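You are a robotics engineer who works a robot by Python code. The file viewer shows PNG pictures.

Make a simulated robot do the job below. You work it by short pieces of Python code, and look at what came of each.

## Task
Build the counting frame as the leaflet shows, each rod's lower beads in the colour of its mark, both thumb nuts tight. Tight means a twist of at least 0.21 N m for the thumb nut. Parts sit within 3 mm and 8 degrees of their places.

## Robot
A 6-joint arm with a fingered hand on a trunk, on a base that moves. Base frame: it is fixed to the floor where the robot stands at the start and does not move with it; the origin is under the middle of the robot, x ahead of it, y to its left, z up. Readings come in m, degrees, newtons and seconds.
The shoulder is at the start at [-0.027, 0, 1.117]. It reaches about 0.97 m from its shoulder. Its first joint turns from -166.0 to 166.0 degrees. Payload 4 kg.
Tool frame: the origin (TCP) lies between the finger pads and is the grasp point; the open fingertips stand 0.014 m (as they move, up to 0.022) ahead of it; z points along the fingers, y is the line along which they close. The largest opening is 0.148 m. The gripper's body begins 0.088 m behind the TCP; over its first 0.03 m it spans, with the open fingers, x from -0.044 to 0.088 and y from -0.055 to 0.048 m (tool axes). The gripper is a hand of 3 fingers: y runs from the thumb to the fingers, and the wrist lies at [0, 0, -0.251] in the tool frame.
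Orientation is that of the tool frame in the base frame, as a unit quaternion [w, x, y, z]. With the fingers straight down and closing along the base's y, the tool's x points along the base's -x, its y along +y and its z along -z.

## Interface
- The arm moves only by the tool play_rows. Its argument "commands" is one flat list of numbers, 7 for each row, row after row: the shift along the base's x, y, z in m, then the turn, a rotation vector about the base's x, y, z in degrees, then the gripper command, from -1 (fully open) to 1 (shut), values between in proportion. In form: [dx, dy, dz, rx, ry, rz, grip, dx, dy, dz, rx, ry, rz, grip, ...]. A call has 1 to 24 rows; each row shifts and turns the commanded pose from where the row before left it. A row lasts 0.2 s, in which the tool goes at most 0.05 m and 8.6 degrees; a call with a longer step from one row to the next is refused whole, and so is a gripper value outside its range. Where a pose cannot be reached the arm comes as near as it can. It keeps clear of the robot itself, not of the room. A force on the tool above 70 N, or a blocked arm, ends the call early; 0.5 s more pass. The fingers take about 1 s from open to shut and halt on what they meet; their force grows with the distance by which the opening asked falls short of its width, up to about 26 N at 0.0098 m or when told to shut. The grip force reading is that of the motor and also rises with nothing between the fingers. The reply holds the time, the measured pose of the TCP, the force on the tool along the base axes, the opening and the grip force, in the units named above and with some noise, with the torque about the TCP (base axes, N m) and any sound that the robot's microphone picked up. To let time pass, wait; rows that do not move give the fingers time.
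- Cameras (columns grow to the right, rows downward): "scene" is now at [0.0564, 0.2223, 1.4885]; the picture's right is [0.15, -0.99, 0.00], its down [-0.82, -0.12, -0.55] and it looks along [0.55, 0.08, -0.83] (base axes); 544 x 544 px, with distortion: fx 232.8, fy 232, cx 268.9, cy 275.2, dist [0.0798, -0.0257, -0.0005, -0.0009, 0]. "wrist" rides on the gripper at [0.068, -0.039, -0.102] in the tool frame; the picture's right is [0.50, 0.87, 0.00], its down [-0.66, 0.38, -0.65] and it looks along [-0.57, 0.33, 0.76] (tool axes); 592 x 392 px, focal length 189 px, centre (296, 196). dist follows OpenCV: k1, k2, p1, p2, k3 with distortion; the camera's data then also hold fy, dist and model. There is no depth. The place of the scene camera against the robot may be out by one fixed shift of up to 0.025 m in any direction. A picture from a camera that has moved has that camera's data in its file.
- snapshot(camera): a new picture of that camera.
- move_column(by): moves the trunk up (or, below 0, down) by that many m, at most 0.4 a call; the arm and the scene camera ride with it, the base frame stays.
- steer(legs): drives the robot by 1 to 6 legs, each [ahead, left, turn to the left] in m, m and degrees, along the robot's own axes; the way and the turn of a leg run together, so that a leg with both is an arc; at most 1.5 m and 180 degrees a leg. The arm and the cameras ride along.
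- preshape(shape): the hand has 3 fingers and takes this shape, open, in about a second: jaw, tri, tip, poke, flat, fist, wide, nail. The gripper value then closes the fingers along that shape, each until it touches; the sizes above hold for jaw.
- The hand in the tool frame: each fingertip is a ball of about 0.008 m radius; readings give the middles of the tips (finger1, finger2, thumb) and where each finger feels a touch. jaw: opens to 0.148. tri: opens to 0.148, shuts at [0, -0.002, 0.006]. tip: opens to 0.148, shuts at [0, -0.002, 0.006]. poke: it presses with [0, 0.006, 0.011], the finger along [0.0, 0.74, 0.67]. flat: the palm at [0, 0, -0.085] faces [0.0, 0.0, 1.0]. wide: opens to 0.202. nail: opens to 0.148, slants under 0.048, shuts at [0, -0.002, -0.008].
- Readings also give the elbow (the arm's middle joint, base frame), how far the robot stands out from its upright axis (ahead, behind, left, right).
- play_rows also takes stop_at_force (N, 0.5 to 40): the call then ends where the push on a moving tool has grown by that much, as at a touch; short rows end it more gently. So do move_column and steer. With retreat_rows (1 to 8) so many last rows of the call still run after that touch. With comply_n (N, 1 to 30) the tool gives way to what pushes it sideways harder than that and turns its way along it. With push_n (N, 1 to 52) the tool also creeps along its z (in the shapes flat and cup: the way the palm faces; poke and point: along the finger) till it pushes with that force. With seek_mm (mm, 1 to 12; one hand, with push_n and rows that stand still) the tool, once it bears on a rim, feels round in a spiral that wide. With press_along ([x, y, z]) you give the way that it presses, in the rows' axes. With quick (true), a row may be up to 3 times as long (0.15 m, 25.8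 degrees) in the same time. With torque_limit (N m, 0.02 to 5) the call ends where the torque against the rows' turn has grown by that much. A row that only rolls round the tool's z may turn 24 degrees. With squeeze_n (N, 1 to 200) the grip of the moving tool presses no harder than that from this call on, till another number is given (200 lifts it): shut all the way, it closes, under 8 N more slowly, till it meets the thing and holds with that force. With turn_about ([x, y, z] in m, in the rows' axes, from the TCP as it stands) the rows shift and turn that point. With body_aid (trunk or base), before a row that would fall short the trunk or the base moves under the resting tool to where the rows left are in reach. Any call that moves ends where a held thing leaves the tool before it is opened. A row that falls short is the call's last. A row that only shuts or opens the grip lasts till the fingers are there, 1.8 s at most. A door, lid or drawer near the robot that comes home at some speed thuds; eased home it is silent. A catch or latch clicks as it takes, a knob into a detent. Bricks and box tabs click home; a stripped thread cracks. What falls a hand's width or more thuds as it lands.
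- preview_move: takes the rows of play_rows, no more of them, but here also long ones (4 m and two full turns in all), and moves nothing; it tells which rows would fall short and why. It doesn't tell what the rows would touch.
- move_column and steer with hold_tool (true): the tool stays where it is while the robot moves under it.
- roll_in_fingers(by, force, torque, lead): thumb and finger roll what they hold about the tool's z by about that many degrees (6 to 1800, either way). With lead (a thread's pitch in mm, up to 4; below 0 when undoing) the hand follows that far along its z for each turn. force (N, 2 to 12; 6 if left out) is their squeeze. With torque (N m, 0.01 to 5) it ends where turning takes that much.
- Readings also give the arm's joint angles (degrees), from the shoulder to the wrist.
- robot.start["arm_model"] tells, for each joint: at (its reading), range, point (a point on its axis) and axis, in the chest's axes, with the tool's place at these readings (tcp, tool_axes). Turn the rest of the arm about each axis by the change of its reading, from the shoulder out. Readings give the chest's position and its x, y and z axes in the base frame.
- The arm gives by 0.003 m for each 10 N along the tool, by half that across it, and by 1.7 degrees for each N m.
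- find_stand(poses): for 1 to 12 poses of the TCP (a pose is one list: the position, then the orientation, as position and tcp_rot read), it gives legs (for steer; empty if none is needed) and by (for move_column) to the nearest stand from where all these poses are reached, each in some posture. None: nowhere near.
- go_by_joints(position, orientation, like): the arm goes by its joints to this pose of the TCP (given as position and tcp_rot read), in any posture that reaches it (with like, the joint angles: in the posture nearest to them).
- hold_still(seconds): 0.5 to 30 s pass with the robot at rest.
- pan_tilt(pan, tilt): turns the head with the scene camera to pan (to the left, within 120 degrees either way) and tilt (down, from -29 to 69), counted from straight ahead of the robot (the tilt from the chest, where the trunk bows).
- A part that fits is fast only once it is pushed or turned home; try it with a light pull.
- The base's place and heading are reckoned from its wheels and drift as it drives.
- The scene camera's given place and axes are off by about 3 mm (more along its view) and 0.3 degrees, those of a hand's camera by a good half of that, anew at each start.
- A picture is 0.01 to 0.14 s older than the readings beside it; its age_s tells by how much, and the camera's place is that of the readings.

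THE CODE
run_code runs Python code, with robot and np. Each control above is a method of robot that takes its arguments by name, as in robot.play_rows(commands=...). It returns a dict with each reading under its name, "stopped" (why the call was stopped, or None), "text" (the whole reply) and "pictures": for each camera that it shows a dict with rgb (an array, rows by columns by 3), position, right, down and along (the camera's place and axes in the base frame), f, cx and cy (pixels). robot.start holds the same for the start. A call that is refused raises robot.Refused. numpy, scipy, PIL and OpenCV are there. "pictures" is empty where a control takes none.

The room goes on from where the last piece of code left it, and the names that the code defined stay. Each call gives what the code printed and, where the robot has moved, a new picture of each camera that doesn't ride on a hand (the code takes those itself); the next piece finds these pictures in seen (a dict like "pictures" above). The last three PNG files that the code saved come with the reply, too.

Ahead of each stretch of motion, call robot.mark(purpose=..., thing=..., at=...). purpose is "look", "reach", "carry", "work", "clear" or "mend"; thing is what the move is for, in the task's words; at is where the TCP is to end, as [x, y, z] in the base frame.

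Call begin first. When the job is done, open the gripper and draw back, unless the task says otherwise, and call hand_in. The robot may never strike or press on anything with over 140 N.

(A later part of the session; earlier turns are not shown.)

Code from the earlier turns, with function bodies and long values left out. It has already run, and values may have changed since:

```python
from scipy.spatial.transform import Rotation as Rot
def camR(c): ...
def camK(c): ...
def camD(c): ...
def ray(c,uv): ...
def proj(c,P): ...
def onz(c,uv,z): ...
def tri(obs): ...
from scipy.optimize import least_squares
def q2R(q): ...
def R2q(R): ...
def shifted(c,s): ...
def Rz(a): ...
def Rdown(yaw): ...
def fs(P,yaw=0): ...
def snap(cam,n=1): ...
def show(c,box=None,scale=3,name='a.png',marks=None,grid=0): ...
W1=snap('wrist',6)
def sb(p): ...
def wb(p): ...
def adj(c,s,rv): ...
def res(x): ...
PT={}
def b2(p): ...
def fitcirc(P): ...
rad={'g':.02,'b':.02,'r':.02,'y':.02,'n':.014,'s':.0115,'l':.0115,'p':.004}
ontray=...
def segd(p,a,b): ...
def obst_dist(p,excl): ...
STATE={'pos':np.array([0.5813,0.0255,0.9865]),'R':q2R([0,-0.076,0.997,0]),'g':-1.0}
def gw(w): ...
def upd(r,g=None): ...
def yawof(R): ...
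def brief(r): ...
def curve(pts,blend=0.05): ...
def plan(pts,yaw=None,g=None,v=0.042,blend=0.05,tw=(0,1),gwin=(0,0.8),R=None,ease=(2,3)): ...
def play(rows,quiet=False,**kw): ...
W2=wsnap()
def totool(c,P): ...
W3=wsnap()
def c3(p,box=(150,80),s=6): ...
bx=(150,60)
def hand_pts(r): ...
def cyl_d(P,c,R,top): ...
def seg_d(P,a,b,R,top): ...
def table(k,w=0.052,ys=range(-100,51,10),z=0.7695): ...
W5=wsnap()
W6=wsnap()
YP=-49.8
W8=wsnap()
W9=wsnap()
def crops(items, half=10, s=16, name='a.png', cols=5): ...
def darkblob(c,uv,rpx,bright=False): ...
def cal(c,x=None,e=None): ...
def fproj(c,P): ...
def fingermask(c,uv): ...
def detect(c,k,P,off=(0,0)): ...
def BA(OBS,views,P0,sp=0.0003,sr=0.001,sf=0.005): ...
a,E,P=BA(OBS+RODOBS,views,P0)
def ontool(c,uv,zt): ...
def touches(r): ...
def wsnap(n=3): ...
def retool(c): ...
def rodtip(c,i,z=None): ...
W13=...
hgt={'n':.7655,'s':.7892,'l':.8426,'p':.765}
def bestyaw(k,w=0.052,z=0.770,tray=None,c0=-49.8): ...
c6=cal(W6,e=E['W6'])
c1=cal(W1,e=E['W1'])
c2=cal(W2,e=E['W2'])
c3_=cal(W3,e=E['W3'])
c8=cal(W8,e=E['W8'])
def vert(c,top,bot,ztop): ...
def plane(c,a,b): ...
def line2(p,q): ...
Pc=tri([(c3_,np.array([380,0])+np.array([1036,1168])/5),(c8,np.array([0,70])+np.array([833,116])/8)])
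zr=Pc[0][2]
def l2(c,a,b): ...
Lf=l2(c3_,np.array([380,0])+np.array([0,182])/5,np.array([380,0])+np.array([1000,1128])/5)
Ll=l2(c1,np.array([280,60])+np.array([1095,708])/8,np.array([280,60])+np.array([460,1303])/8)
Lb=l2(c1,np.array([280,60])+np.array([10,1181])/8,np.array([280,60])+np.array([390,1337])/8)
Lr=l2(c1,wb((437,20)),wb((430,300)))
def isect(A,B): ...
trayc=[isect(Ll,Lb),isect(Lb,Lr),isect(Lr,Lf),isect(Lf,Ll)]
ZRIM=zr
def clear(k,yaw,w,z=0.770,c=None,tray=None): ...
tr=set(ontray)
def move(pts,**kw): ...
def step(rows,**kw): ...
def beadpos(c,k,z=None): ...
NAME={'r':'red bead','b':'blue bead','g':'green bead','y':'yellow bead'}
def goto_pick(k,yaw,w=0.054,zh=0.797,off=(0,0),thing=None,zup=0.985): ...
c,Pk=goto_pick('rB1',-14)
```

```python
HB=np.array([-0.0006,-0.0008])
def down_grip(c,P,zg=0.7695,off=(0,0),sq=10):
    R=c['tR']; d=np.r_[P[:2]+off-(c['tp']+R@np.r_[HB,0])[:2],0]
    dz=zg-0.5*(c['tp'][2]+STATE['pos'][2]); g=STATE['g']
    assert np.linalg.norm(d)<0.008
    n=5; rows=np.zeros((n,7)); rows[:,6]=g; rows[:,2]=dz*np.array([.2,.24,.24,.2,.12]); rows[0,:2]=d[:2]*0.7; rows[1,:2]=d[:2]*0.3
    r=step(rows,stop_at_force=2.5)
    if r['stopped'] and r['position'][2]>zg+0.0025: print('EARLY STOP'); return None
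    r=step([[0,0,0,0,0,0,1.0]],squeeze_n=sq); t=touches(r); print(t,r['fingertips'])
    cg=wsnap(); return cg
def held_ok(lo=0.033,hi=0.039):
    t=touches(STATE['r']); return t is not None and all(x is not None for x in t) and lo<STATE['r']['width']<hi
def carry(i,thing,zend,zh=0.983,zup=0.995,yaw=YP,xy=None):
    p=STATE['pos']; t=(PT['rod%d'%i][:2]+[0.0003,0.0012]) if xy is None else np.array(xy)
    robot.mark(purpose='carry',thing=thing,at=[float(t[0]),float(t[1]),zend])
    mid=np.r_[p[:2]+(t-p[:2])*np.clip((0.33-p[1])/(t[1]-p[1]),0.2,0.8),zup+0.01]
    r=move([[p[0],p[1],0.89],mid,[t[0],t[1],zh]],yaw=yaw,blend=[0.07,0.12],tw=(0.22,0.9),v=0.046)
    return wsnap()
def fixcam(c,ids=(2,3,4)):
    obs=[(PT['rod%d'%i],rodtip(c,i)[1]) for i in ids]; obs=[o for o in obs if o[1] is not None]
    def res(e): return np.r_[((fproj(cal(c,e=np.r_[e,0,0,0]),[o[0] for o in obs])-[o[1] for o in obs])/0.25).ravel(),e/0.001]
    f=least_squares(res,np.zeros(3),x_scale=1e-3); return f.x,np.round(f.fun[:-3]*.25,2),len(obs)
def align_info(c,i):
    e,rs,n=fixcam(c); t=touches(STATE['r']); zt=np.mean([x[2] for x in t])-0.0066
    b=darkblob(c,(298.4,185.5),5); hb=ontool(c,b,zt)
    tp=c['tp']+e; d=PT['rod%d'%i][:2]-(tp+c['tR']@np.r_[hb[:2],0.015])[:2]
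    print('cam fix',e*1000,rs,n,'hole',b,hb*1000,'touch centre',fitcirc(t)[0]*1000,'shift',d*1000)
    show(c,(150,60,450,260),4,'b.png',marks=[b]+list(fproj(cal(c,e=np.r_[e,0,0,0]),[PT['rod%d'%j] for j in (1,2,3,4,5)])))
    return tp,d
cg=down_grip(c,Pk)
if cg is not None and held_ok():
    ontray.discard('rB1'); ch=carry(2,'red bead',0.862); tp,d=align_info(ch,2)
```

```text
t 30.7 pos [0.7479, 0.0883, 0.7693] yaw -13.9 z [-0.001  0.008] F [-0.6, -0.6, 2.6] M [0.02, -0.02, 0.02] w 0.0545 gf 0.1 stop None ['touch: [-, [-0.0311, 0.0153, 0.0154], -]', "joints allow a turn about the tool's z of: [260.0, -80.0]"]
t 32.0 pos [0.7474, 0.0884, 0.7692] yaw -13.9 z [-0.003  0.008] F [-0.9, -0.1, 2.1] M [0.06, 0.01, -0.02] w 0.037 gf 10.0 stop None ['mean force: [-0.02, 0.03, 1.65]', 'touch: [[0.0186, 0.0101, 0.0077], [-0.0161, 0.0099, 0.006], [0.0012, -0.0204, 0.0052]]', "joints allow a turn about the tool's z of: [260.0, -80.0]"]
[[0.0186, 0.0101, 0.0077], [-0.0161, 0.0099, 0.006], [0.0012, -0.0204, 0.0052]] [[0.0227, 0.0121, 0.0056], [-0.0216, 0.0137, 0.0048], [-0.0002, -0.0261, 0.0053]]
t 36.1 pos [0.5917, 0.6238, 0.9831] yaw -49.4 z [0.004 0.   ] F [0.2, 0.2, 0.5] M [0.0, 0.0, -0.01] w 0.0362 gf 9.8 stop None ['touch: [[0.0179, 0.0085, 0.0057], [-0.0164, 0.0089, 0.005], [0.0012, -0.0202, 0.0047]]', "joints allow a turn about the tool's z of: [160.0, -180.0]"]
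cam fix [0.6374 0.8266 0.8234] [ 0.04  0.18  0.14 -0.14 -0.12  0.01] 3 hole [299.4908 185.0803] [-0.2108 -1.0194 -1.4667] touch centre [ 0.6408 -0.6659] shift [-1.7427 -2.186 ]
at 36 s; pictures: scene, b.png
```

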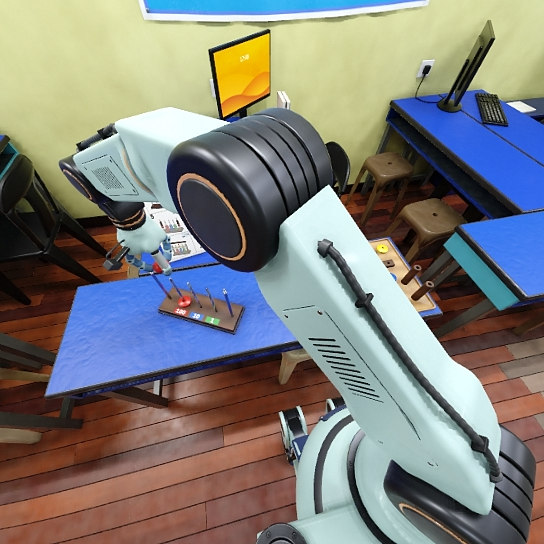

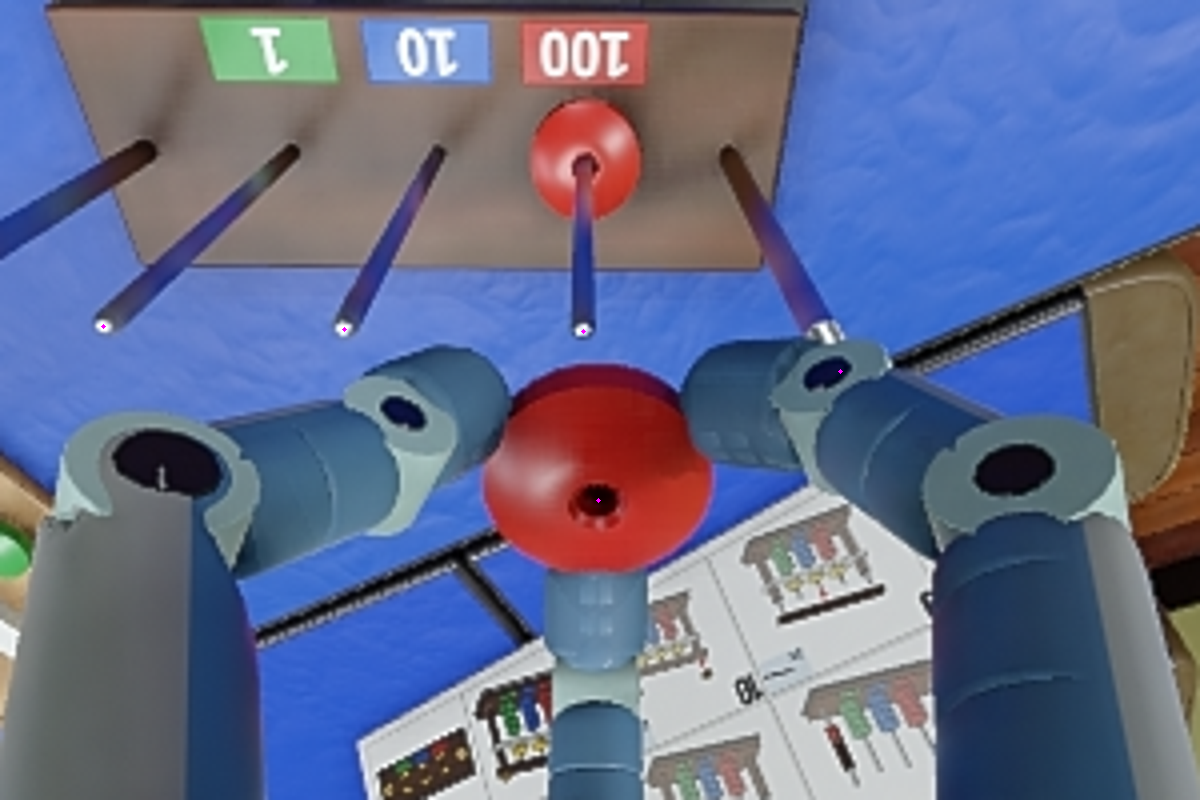

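```python
CMD=np.array([0.5899,0.6228,0.983])
def setcmd(p,R=None):
    STATE['pos']=np.array(p,float)
    if R is not None: STATE['R']=R
def move(pts,**kw):
    pk={k:kw.pop(k) for k in list(kw) if k in ('stop_at_force','squeeze_n','quiet')}
    rows=plan(pts,**kw); Rt=kw.get('R',STATE['R'] if kw.get('yaw') is None else Rdown(kw['yaw']))
    r=play(rows,**pk)
    if not r['stopped']: setcmd(pts[-1],Rt)      # STATE holds the commanded pose
    return r
setcmd(CMD,Rdown(YP+0.2))
want=tp[:2]+d; print('true tcp wanted',want,'tp',tp)
t=CMD[:2]+0.5*d+0.5*(want-CMD[:2])
r=move([[t[0],t[1],0.968],[t[0],t[1],0.946]],yaw=YP,v=0.02,blend=0.012,ease=(1,2))
c=wsnap();print('cmd',STATE['pos'],'cam',c['tp'],'read',r['position'])
show(c,(220,70,380,220),7,'a.png',marks=fproj(cal(c),[np.r_[PT['rod%d'%j][:2],z] for z in np.arange(0.8,0.924,0.01) for j in (1,2,3)]))
```

```text
true tcp wanted [0.5905 0.6216] tp [0.5922 0.6238 0.9841]
t 37.1 pos [0.5901, 0.6214, 0.9454] yaw -49.9 z [0.004 0.   ] F [-0.2, -0.3, -0.5] M [0.03, -0.03, 0.0] w 0.0362 gf 9.7 stop None ['touch: [[0.0181, 0.0086, 0.0064], [-0.0156, 0.0094, 0.0049], [0.0012, -0.0201, 0.0047]]', "joints allow a turn about the tool's z of: [160.0, -180.0]"]
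cmd [0.5893 0.6211 0.946 ] cam [0.5904 0.6213 0.9462] read [0.5901, 0.6214, 0.9454]
at 37 s; pictures: scene, a.png
```

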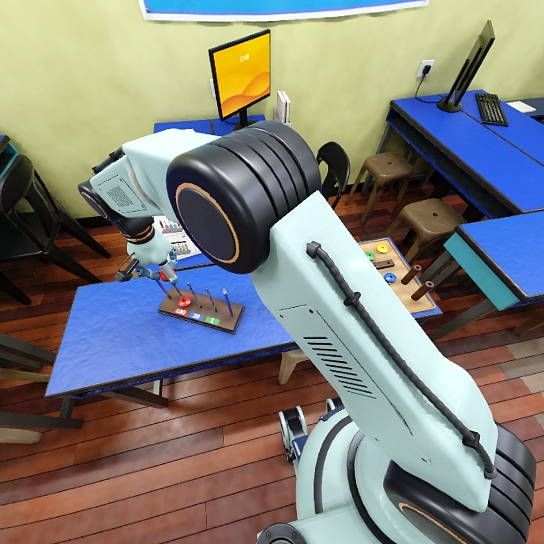

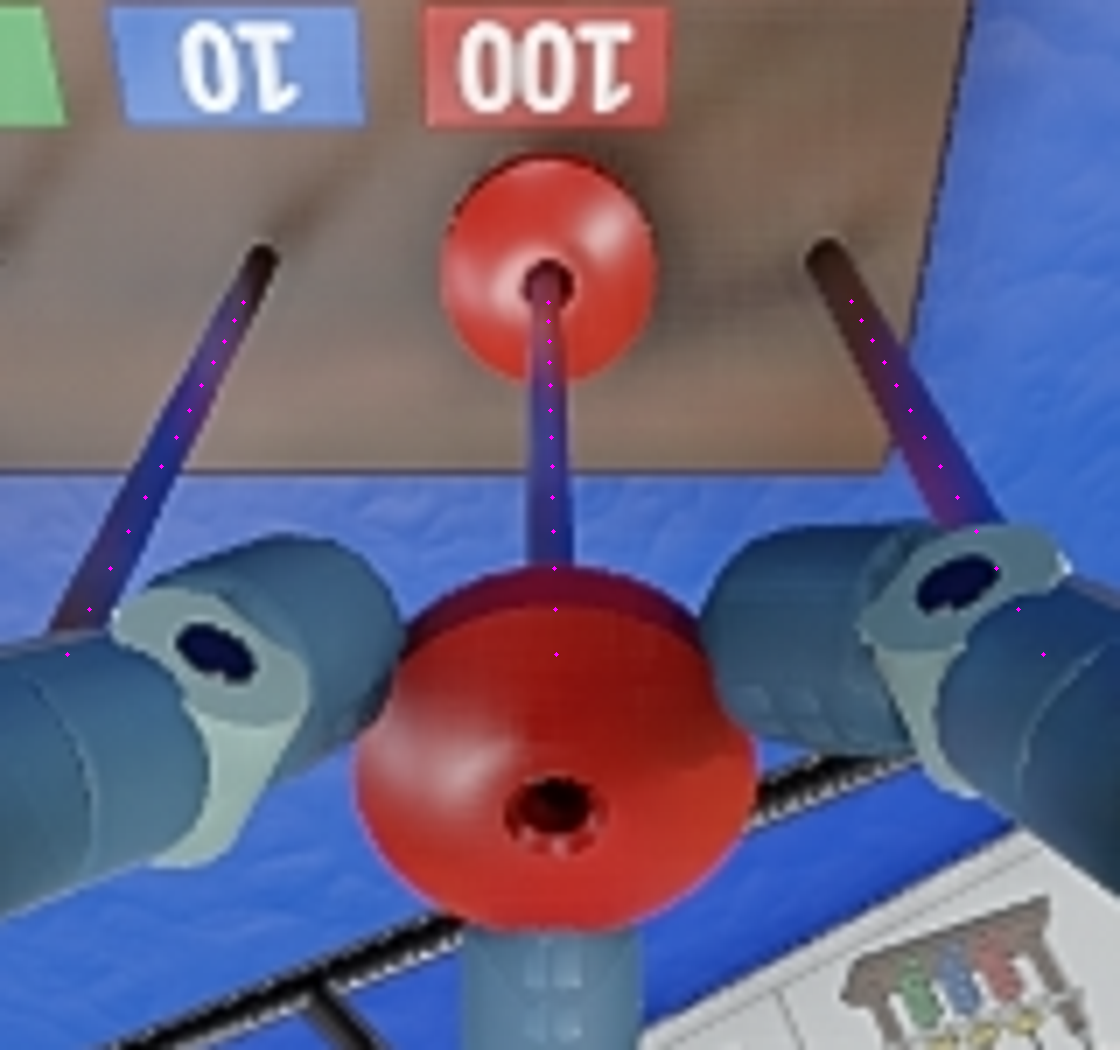

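```python
def thread(zend=0.862,dxy=(0,0),f=4):
    dz=zend-STATE['pos'][2]; n=int(np.ceil(abs(dz)/0.006)); rows=np.zeros((n,7)); rows[:,6]=1; rows[:,2]=dz/n; rows[0,:2]=dxy
    r=step(rows,stop_at_force=f); return not r['stopped']
def release(thing,w=0.054):
    p=STATE['pos']; robot.mark(purpose='clear',thing=thing,at=[float(p[0]),float(p[1]),float(p[2])])
    r=step([[0,0,0,0,0,0,gw(w)]]); c=wsnap(1); show(c,(120,30,470,300),3.5,'c.png'); return c
if thread():
    release('red bead'); c,Pk=goto_pick('rB2',-60)
```

```text
t 40.8 pos [0.5888, 0.6228, 0.8627] yaw -49.9 z [0.004 0.   ] F [-0.9, 0.1, 0.0] M [0.02, 0.03, 0.0] w 0.0359 gf 10.3 stop None ['touch: [[0.018, 0.0096, 0.006], [-0.0174, 0.0087, 0.0052], [0.0008, -0.0197, 0.005]]', "joints allow a turn about the tool's z of: [160.0, -180.0]"]
t 41.9 pos [0.5888, 0.6229, 0.863] yaw -49.9 z [0.004 0.   ] F [0.2, -0.6, 0.2] M [0.01, 0.02, -0.02] w 0.054 gf 0.1 stop None ['mean force: [-0.11, 0.28, 0.19]', "joints allow a turn about the tool's z of: [160.0, -180.0]"]
t 46.8 pos [0.7726, 0.0165, 0.7969] yaw -60.0 z [ 0.003 -0.002] F [-0.7, 1.6, -0.3] M [0.0, -0.01, 0.0] w 0.054 gf 0.1 stop None ["joints allow a turn about the tool's z of: [210.0, -120.0]"]
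seen [0.7708 0.0138 0.7709] expected [0.7716 0.0149 0.7709] tool [0.7721 0.0155 0.7958]
at 47 s; pictures: scene, c.png, a.png
```

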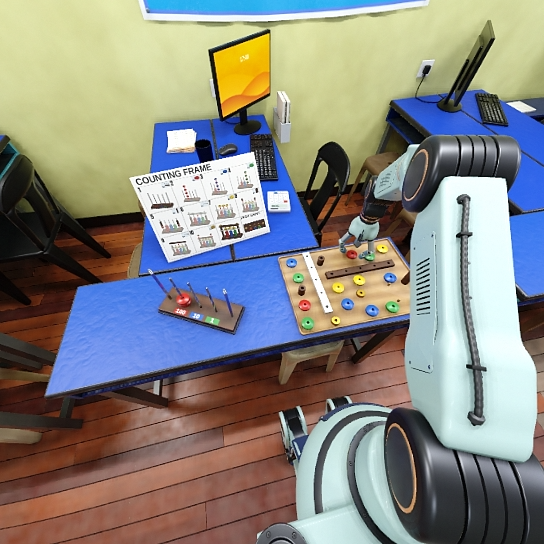

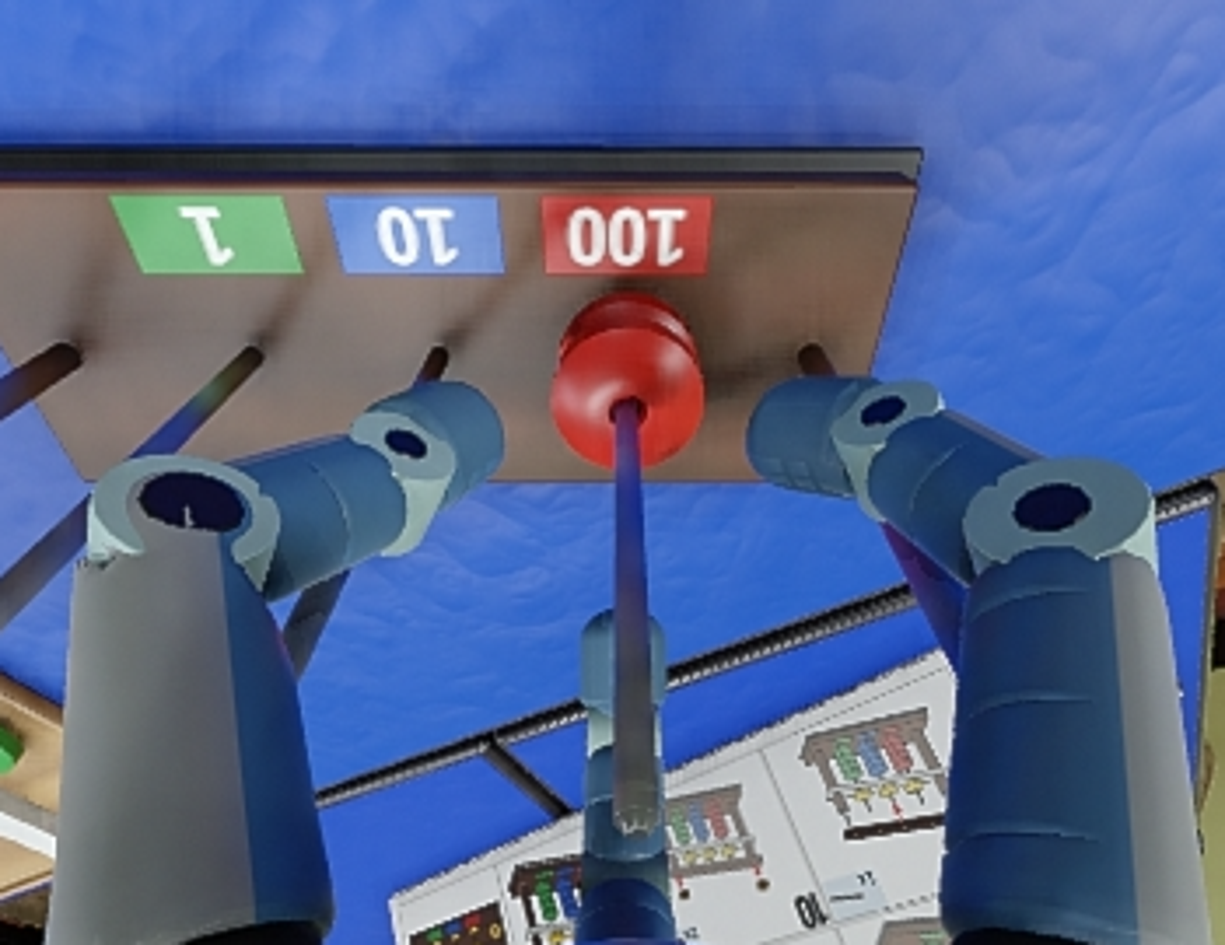

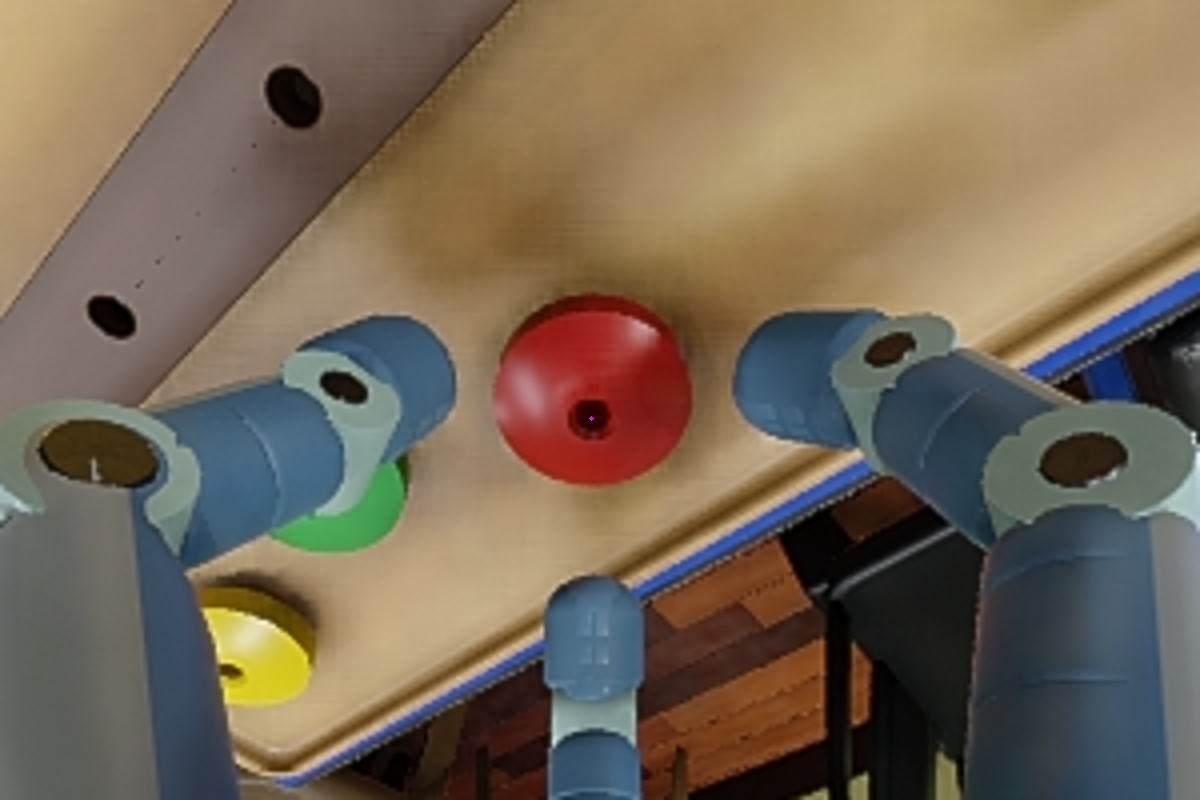

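```python
def put_bead(k,i,zend=0.862):
    thing=NAME[k[0]]
    ontray.discard(k); ch=carry(i,thing,zend)
    if not held_ok(): print('NOT HELD'); return False
    tp,d=align_info(ch,i)
    if np.linalg.norm(d)>0.005: print('LARGE SHIFT'); return False
    C=STATE['pos'][:2].copy(); want=tp[:2]+d; t=C+0.5*d+0.5*(want-C)
    r=move([[t[0],t[1],0.968],[t[0],t[1],0.946]],yaw=YP,v=0.02,blend=0.012,ease=(1,2))
    c=wsnap(1); err=want-0.5*(c['tp'][:2]+r['position'][:2]); print('cmd',STATE['pos'],'want',want,'err mm',err*1000)
    if np.linalg.norm(err)>0.003: print('OFF'); return False
    if not thread(zend,dxy=0.6*err):
        c=wsnap(); show(c,(150,60,450,260),4,'c.png'); return False
    release(thing); return True
def cycle(k,i,nxt=None,yaw=None,zend=0.862,off=(0,0),**kw):
    global c,Pk
    cg=down_grip(c,Pk,off=off)
    if cg is None or not held_ok():
        cg=wsnap(); show(cg,(150,60,450,260),4,'a.png'); print('GRIP?'); return
    if put_bead(k,i,zend) and nxt: c,Pk=goto_pick(nxt,yaw,**kw)
cycle('rB2',2,'rL',4,w=0.052,zh=0.80)
```

```text
t 48.2 pos [0.7702, 0.0142, 0.7716] yaw -60.0 z [ 0.003 -0.002] F [-0.2, 0.5, -0.6] M [0.0, -0.01, 0.0] w 0.054 gf 0.1 stop None ["joints allow a turn about the tool's z of: [210.0, -120.0]"]
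t 49.6 pos [0.772, 0.0147, 0.7705] yaw -60.0 z [ 0.003 -0.002] F [-0.8, -0.9, -0.7] M [-0.03, -0.01, 0.02] w 0.0363 gf 10.1 stop None ['mean force: [-0.02, -0.25, 0.19]', 'touch: [[0.0155, 0.0096, 0.0053], [-0.0171, 0.0111, 0.0055], [0.0, -0.0181, 0.0051]]', "joints allow a turn about the tool's z of: [210.0, -120.0]"]
[[0.0155, 0.0096, 0.0053], [-0.0171, 0.0111, 0.0055], [0.0, -0.0181, 0.0051]] [[0.0207, 0.0127, 0.0051], [-0.0223, 0.0134, 0.0047], [-0.0002, -0.0244, 0.0046]]
t 53.9 pos [0.5911, 0.6212, 0.9831] yaw -49.8 z [ 0.004 -0.002] F [0.6, -0.4, 0.9] M [0.01, 0.01, 0.02] w 0.036 gf 9.9 stop None ['touch: [[0.0163, 0.0113, 0.005], [-0.0171, 0.0113, 0.0048], [-0.0004, -0.0182, 0.0055]]', "joints allow a turn about the tool's z of: [160.0, -180.0]"]
cam fix [ 0.9005 -0.4487  1.7954] [ 0.1   0.12  0.01 -0.05 -0.12  0.04] 3 hole [299.7616 186.0059] [-0.7767 -0.4714 -1.5   ] touch centre [-0.4     1.2769] shift [-2.2933 -0.005 ]
t 54.9 pos [0.5906, 0.6207, 0.9459] yaw -49.8 z [0.003 0.001] F [-0.3, -0.4, -1.1] M [-0.03, -0.01, -0.01] w 0.036 gf 9.9 stop None ['touch: [[0.016, 0.0107, 0.0041], [-0.0171, 0.012, 0.0051], [-0.0005, -0.0184, 0.0055]]', "joints allow a turn about the tool's z of: [160.0, -180.0]"]
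cmd [0.5888 0.6218 0.946 ] want [0.5897 0.6217] err mm [-0.7634  1.4092]
t 58.8 pos [0.5882, 0.6234, 0.8613] yaw -49.8 z [0.003 0.001] F [0.0, -1.3, 0.5] M [-0.04, 0.02, 0.01] w 0.0355 gf 9.0 stop None ['touch: [[0.0163, 0.0099, 0.0052], [-0.0175, 0.0106, 0.005], [0.0002, -0.0179, 0.0048]]', "joints allow a turn about the tool's z of: [160.0, -180.0]"]
t 59.8 pos [0.5883, 0.6238, 0.8613] yaw -49.8 z [0.003 0.001] F [0.7, 0.1, -0.1] M [-0.01, -0.02, -0.01] w 0.0539 gf 0.0 stop None ['mean force: [-0.19, -0.65, 0.09]', "joints allow a turn about the tool's z of: [160.0, -180.0]"]
t 63.7 pos [0.5632, 0.2257, 0.8012] yaw 3.9 z [0.002 0.004] F [0.0, 0.2, 0.6] M [0.01, 0.01, 0.0] w 0.0527 gf 0.0 stop None ["joints allow a turn about the tool's z of: [260.0, -90.0]"]
seen [0.563  0.2263 0.7712] expected [0.5636 0.2259 0.7712] tool [0.5625 0.2263 0.8001]
at 64 s; pictures: scene, b.png, c.png, a.png
```

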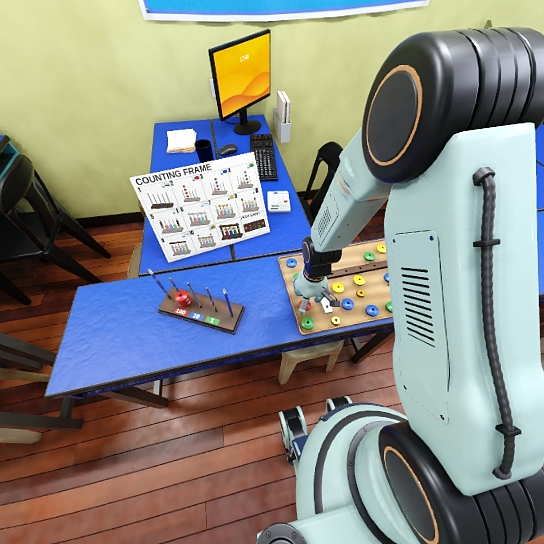

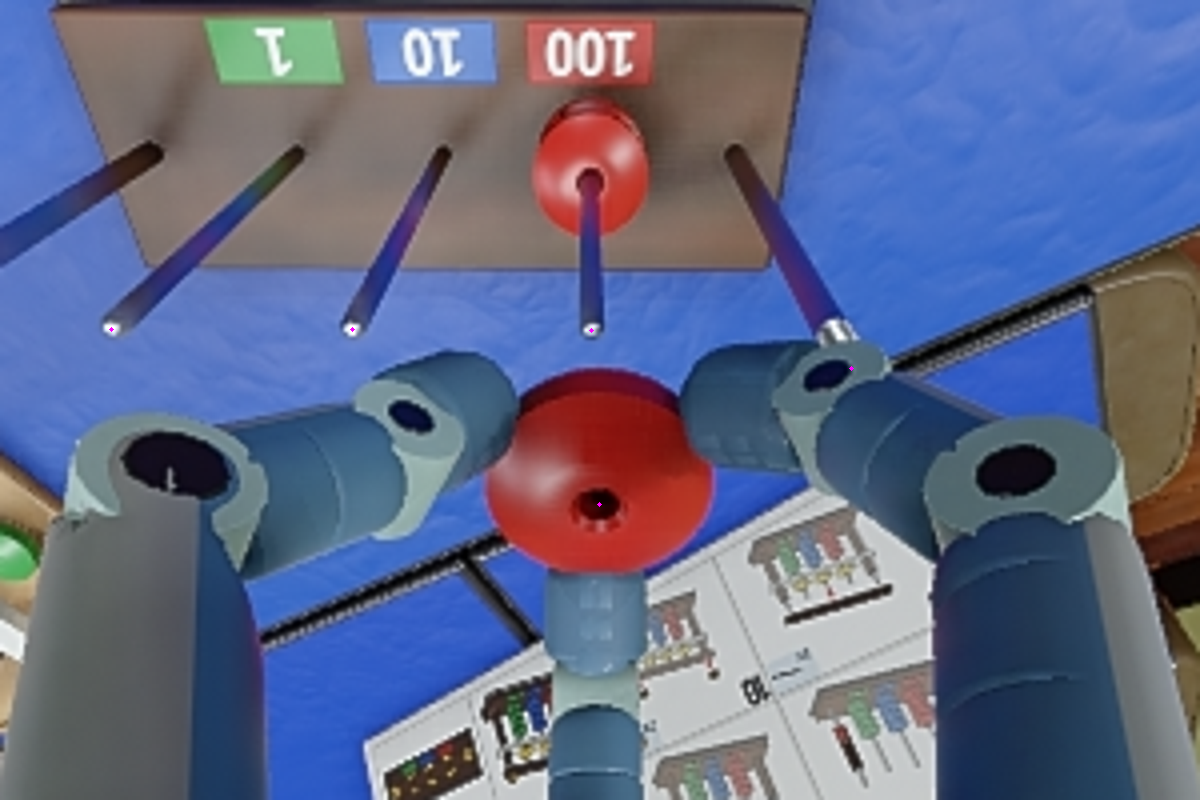

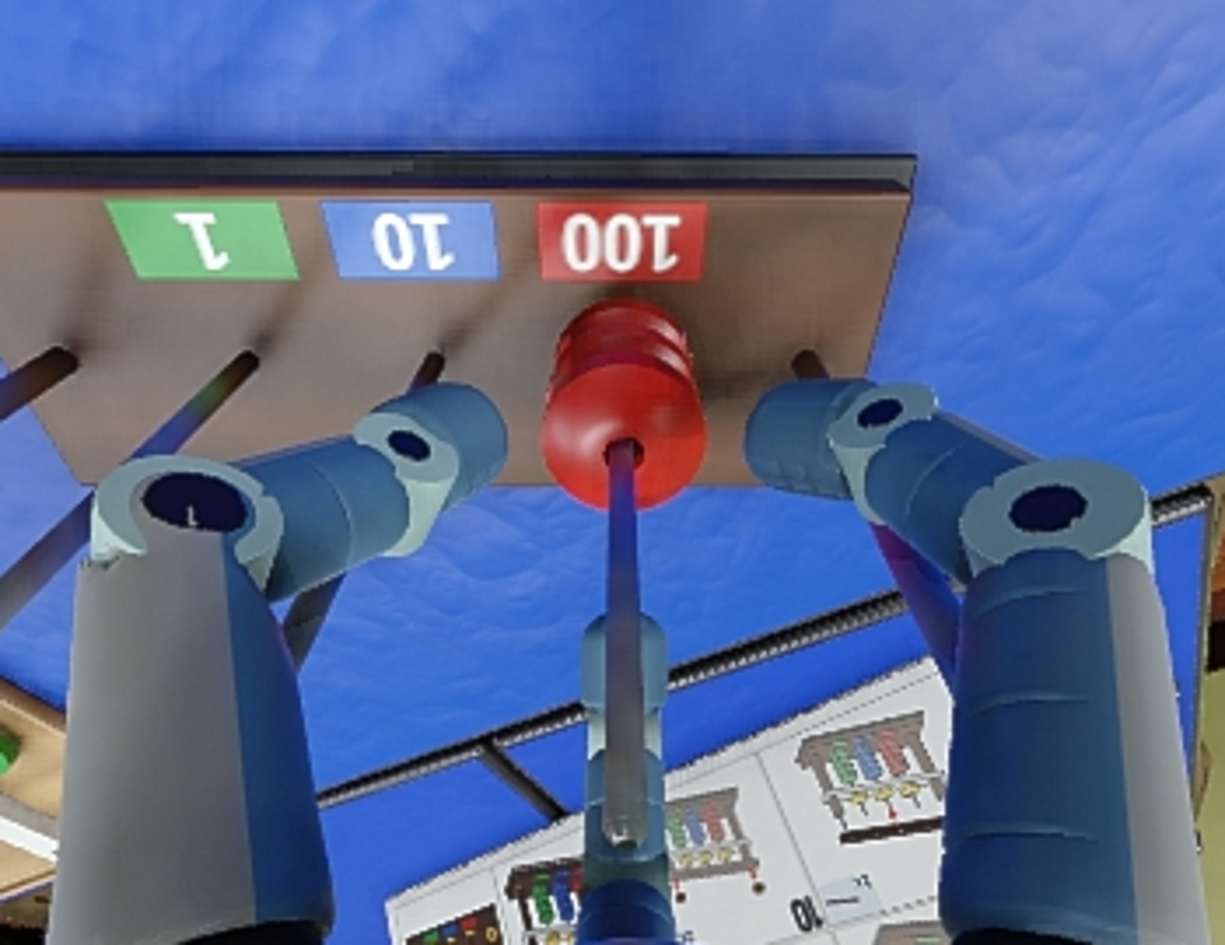

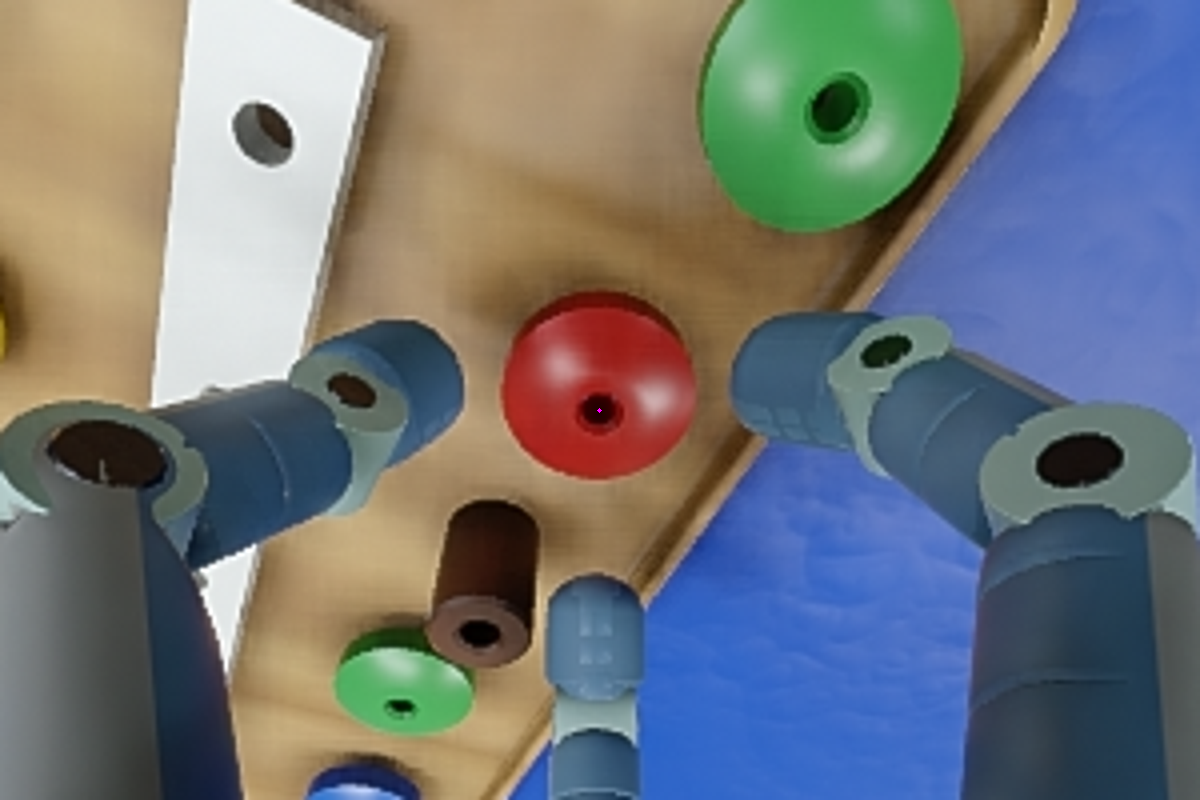

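```python
import inspect
def put_bead(k,i,zend=0.862):
    thing=NAME[k[0]]
    ontray.discard(k); ch=carry(i,thing,zend)
    if not held_ok(): print('NOT HELD'); return False
    tp,d=align_info(ch,i)
    if np.linalg.norm(d)>0.005: print('LARGE SHIFT'); return False
    C=STATE['pos'][:2].copy(); want=tp[:2]+d; t=C+0.4*d+0.6*(want-C)
    r=move([[t[0],t[1],0.968],[t[0],t[1],0.946]],yaw=YP,v=0.02,blend=0.012,ease=(1,2))
    c=wsnap(1); err=want-0.5*(c['tp'][:2]+r['position'][:2]); print('cmd',STATE['pos'],'want',want,'err mm',err*1000)
    if np.linalg.norm(err)>0.003: print('OFF'); return False
    if not thread(zend,dxy=0.2*err):
        c=wsnap(); show(c,(150,60,450,260),4,'c.png'); return False
    release(thing); return True
print([(y,round(clear('bM',y,0.054,tray=ontray-{'rL'})[0]*1000,1)) for y in range(-80,-30,5)])
cycle('rL',2,'bM',-58)
```

```text
[(-80, np.float64(4.2)), (-75, np.float64(5.1)), (-70, np.float64(6.3)), (-65, np.float64(5.4)), (-60, np.float64(4.9)), (-55, np.float64(4.6)), (-50, np.float64(4.5)), (-45, np.float64(4.6)), (-40, np.float64(5.2)), (-35, np.float64(2.8))]
t 65.3 pos [0.5641, 0.2278, 0.7698] yaw 3.8 z [-0.     0.002] F [0.6, -0.3, 1.0] M [0.01, 0.05, 0.0] w 0.0528 gf 0.1 stop None ['touch: [[0.0294, 0.0171, 0.0148], -, -]', "joints allow a turn about the tool's z of: [260.0, -90.0]"]
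t 66.5 pos [0.5643, 0.2278, 0.7698] yaw 3.8 z [-0.     0.002] F [0.0, 0.3, -0.8] M [0.0, 0.0, 0.03] w 0.035 gf 9.7 stop None ['mean force: [-0.18, -0.06, 0.12]', 'touch: [[0.0175, 0.0103, 0.0042], [-0.0173, 0.0105, 0.0048], [-0.0002, -0.0173, 0.0055]]', "joints allow a turn about the tool's z of: [260.0, -90.0]"]
[[0.0175, 0.0103, 0.0042], [-0.0173, 0.0105, 0.0048], [-0.0002, -0.0173, 0.0055]] [[0.0216, 0.0124, 0.0043], [-0.0242, 0.0128, 0.0057], [-0.0003, -0.0228, 0.0052]]
t 69.9 pos [0.5886, 0.6224, 0.9826] yaw -49.8 z [0.004 0.   ] F [0.1, 0.1, 0.2] M [0.0, -0.01, 0.02] w 0.035 gf 10.0 stop None ['touch: [[0.0168, 0.0105, 0.0063], [-0.0173, 0.011, 0.0048], [-0.0006, -0.0165, 0.0051]]', "joints allow a turn about the tool's z of: [160.0, -180.0]"]
cam fix [0.2784 1.0868 1.3905] [ 0.17  0.19  0.04 -0.08 -0.14 -0.06] 3 hole [301.0746 187.4837] [-1.6248  1.0811 -1.2   ] touch centre [-0.3716  2.4595] shift [-1.5249 -2.3128]
t 70.9 pos [0.5879, 0.6204, 0.946] yaw -49.8 z [0.004 0.   ] F [-0.4, -0.9, -0.8] M [0.05, -0.01, 0.01] w 0.035 gf 10.3 stop None ['touch: [[0.0177, 0.0112, 0.0054], [-0.018, 0.0105, 0.0056], [-0.0005, -0.0167, 0.0046]]', "joints allow a turn about the tool's z of: [160.0, -180.0]"]
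cmd [0.5882 0.6207 0.946 ] want [0.588  0.6213] err mm [-0.2083  0.9405]
t 74.6 pos [0.5872, 0.6207, 0.8607] yaw -49.8 z [0.004 0.   ] F [-0.3, 0.0, 0.4] M [-0.02, 0.05, 0.0] w 0.0339 gf 9.9 stop None ['touch: [[0.0171, 0.0112, 0.0052], [-0.0177, 0.0107, 0.0055], [0.0002, -0.0171, 0.0063]]', "joints allow a turn about the tool's z of: [160.0, -180.0]"]
t 75.6 pos [0.5873, 0.6208, 0.8611] yaw -49.8 z [0.005 0.002] F [0.5, -0.3, 0.2] M [0.02, 0.03, 0.0] w 0.0548 gf 0.1 stop None ['mean force: [-0.07, -0.12, 0.14]', "joints allow a turn about the tool's z of: [160.0, -180.0]"]
t 80.1 pos [0.5609, 0.0838, 0.7958] yaw -58.2 z [ 0.007 -0.004] F [0.5, 0.0, 0.2] M [-0.02, -0.01, 0.0] w 0.0548 gf 0.0 stop None ["joints allow a turn about the tool's z of: [220.0, -120.0]"]
seen [0.5597 0.0806 0.7706] expected [0.5607 0.0825 0.7706] tool [0.5601 0.083  0.7969]
at 80 s; pictures: scene, b.png, c.png, a.png
```

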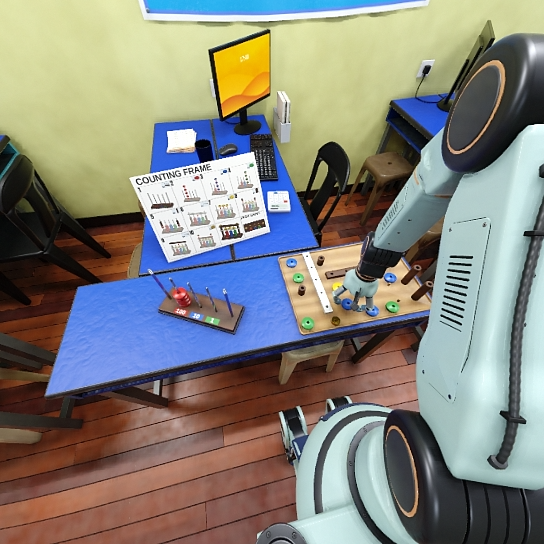

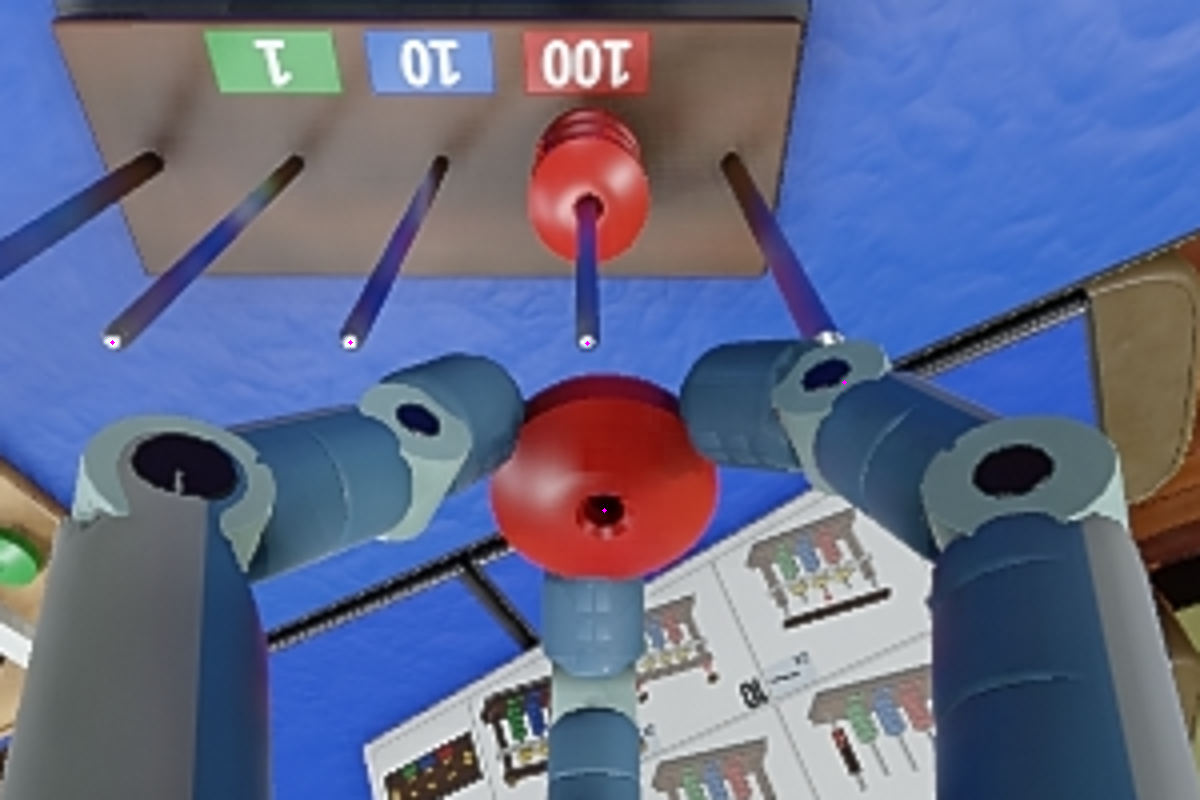

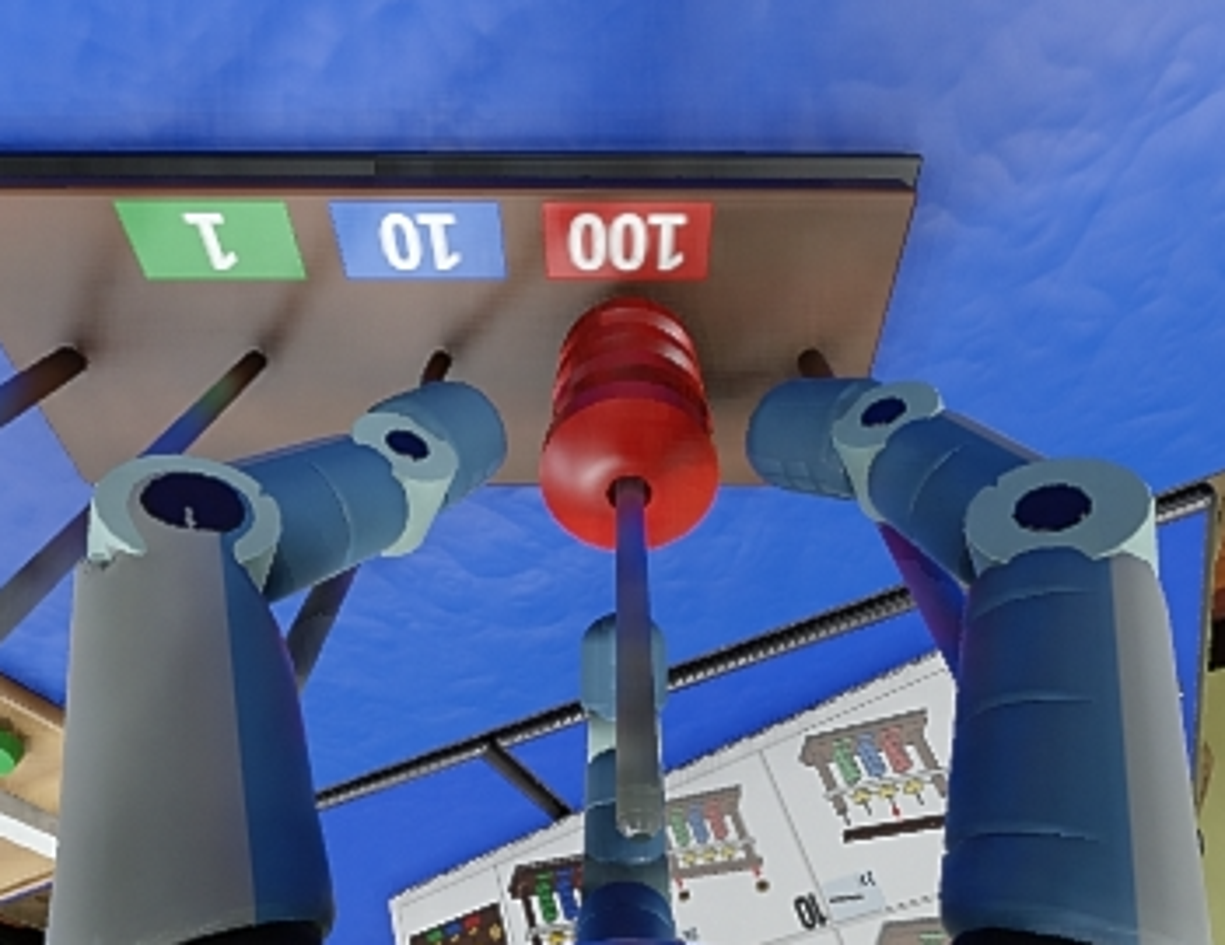

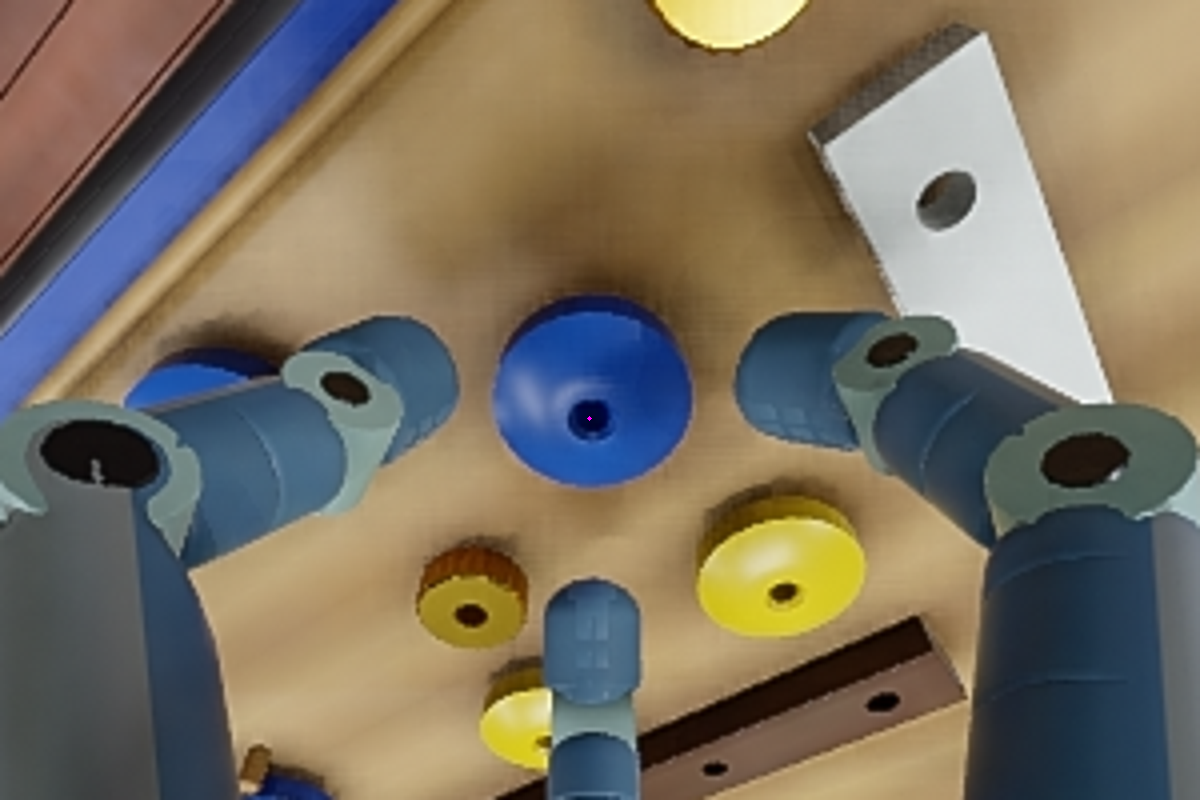

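```python
cycle('bM',3,'bF',-20,w=0.052)
```

```text
t 81.7 pos [0.5599, 0.0818, 0.7708] yaw -58.2 z [ 0.006 -0.001] F [-0.2, 0.6, 1.1] M [0.0, 0.0, 0.02] w 0.0548 gf 0.0 stop None ["joints allow a turn about the tool's z of: [230.0, -120.0]"]
t 83.0 pos [0.56, 0.0817, 0.7709] yaw -58.2 z [ 0.006 -0.001] F [-0.4, -0.2, -0.2] M [0.0, -0.02, 0.03] w 0.0353 gf 9.8 stop None ['mean force: [0.01, -0.06, 0.24]', 'touch: [[0.0168, 0.0102, 0.0061], [-0.0171, 0.0121, 0.0052], [0.0004, -0.0173, 0.0055]]', "joints allow a turn about the tool's z of: [230.0, -120.0]"]
[[0.0168, 0.0102, 0.0061], [-0.0171, 0.0121, 0.0052], [0.0004, -0.0173, 0.0055]] [[0.0219, 0.012, 0.0059], [-0.0229, 0.0127, 0.005], [-0.0002, -0.0234, 0.005]]
t 86.7 pos [0.5718, 0.5697, 0.9844] yaw -49.9 z [ 0.004 -0.002] F [0.1, 0.7, -0.6] M [-0.02, 0.0, 0.01] w 0.0351 gf 9.8 stop None ['touch: [[0.0174, 0.0094, 0.0062], [-0.017, 0.0115, 0.0049], [0.0, -0.0178, 0.0052]]', "joints allow a turn about the tool's z of: [160.0, -180.0]"]
cam fix [0.9709 0.7709 1.1353] [ 0.05  0.05  0.11  0.03 -0.09 -0.01] 3 hole [300.915  186.8042] [-1.1956  0.6974 -1.1667] touch centre [-0.3413  1.5837] shift [-2.4182 -1.0131]
t 87.7 pos [0.5697, 0.569, 0.9464] yaw -49.9 z [ 0.002 -0.001] F [1.0, -0.1, -0.4] M [0.0, 0.02, 0.0] w 0.0349 gf 10.2 stop None ['touch: [[0.0165, 0.0104, 0.0053], [-0.0187, 0.0121, 0.0041], [-0.0005, -0.0174, 0.0044]]', "joints allow a turn about the tool's z of: [160.0, -180.0]"]
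cmd [0.5695 0.5696 0.946 ] want [0.5698 0.5697] err mm [-0.4371  0.7761]
t 91.6 pos [0.5689, 0.5697, 0.8626] yaw -49.9 z [ 0.002 -0.001] F [-1.2, -0.4, -0.7] M [-0.01, 0.0, -0.03] w 0.0342 gf 10.2 stop None ['touch: [[0.0167, 0.0097, 0.0058], [-0.0189, 0.0114, 0.0044], [-0.0004, -0.017, 0.0053]]', "joints allow a turn about the tool's z of: [160.0, -180.0]"]
t 92.6 pos [0.5707, 0.5706, 0.8626] yaw -49.9 z [0.004 0.   ] F [-0.1, -0.4, -0.4] M [-0.01, 0.0, -0.01] w 0.055 gf 0.0 stop None ['mean force: [-0.33, -0.9, -0.17]', "joints allow a turn about the tool's z of: [160.0, -180.0]"]
t 96.9 pos [0.5334, 0.0099, 0.796] yaw -20.1 z [0.002 0.002] F [0.7, -0.5, -0.2] M [0.0, -0.01, 0.02] w 0.0536 gf 0.1 stop None ["joints allow a turn about the tool's z of: [280.0, -60.0]"]
seen [0.5333 0.0101 0.7707] expected [0.5339 0.0092 0.7707] tool [0.5343 0.0104 0.7956]
at 97 s; pictures: scene, b.png, c.png, a.png
```

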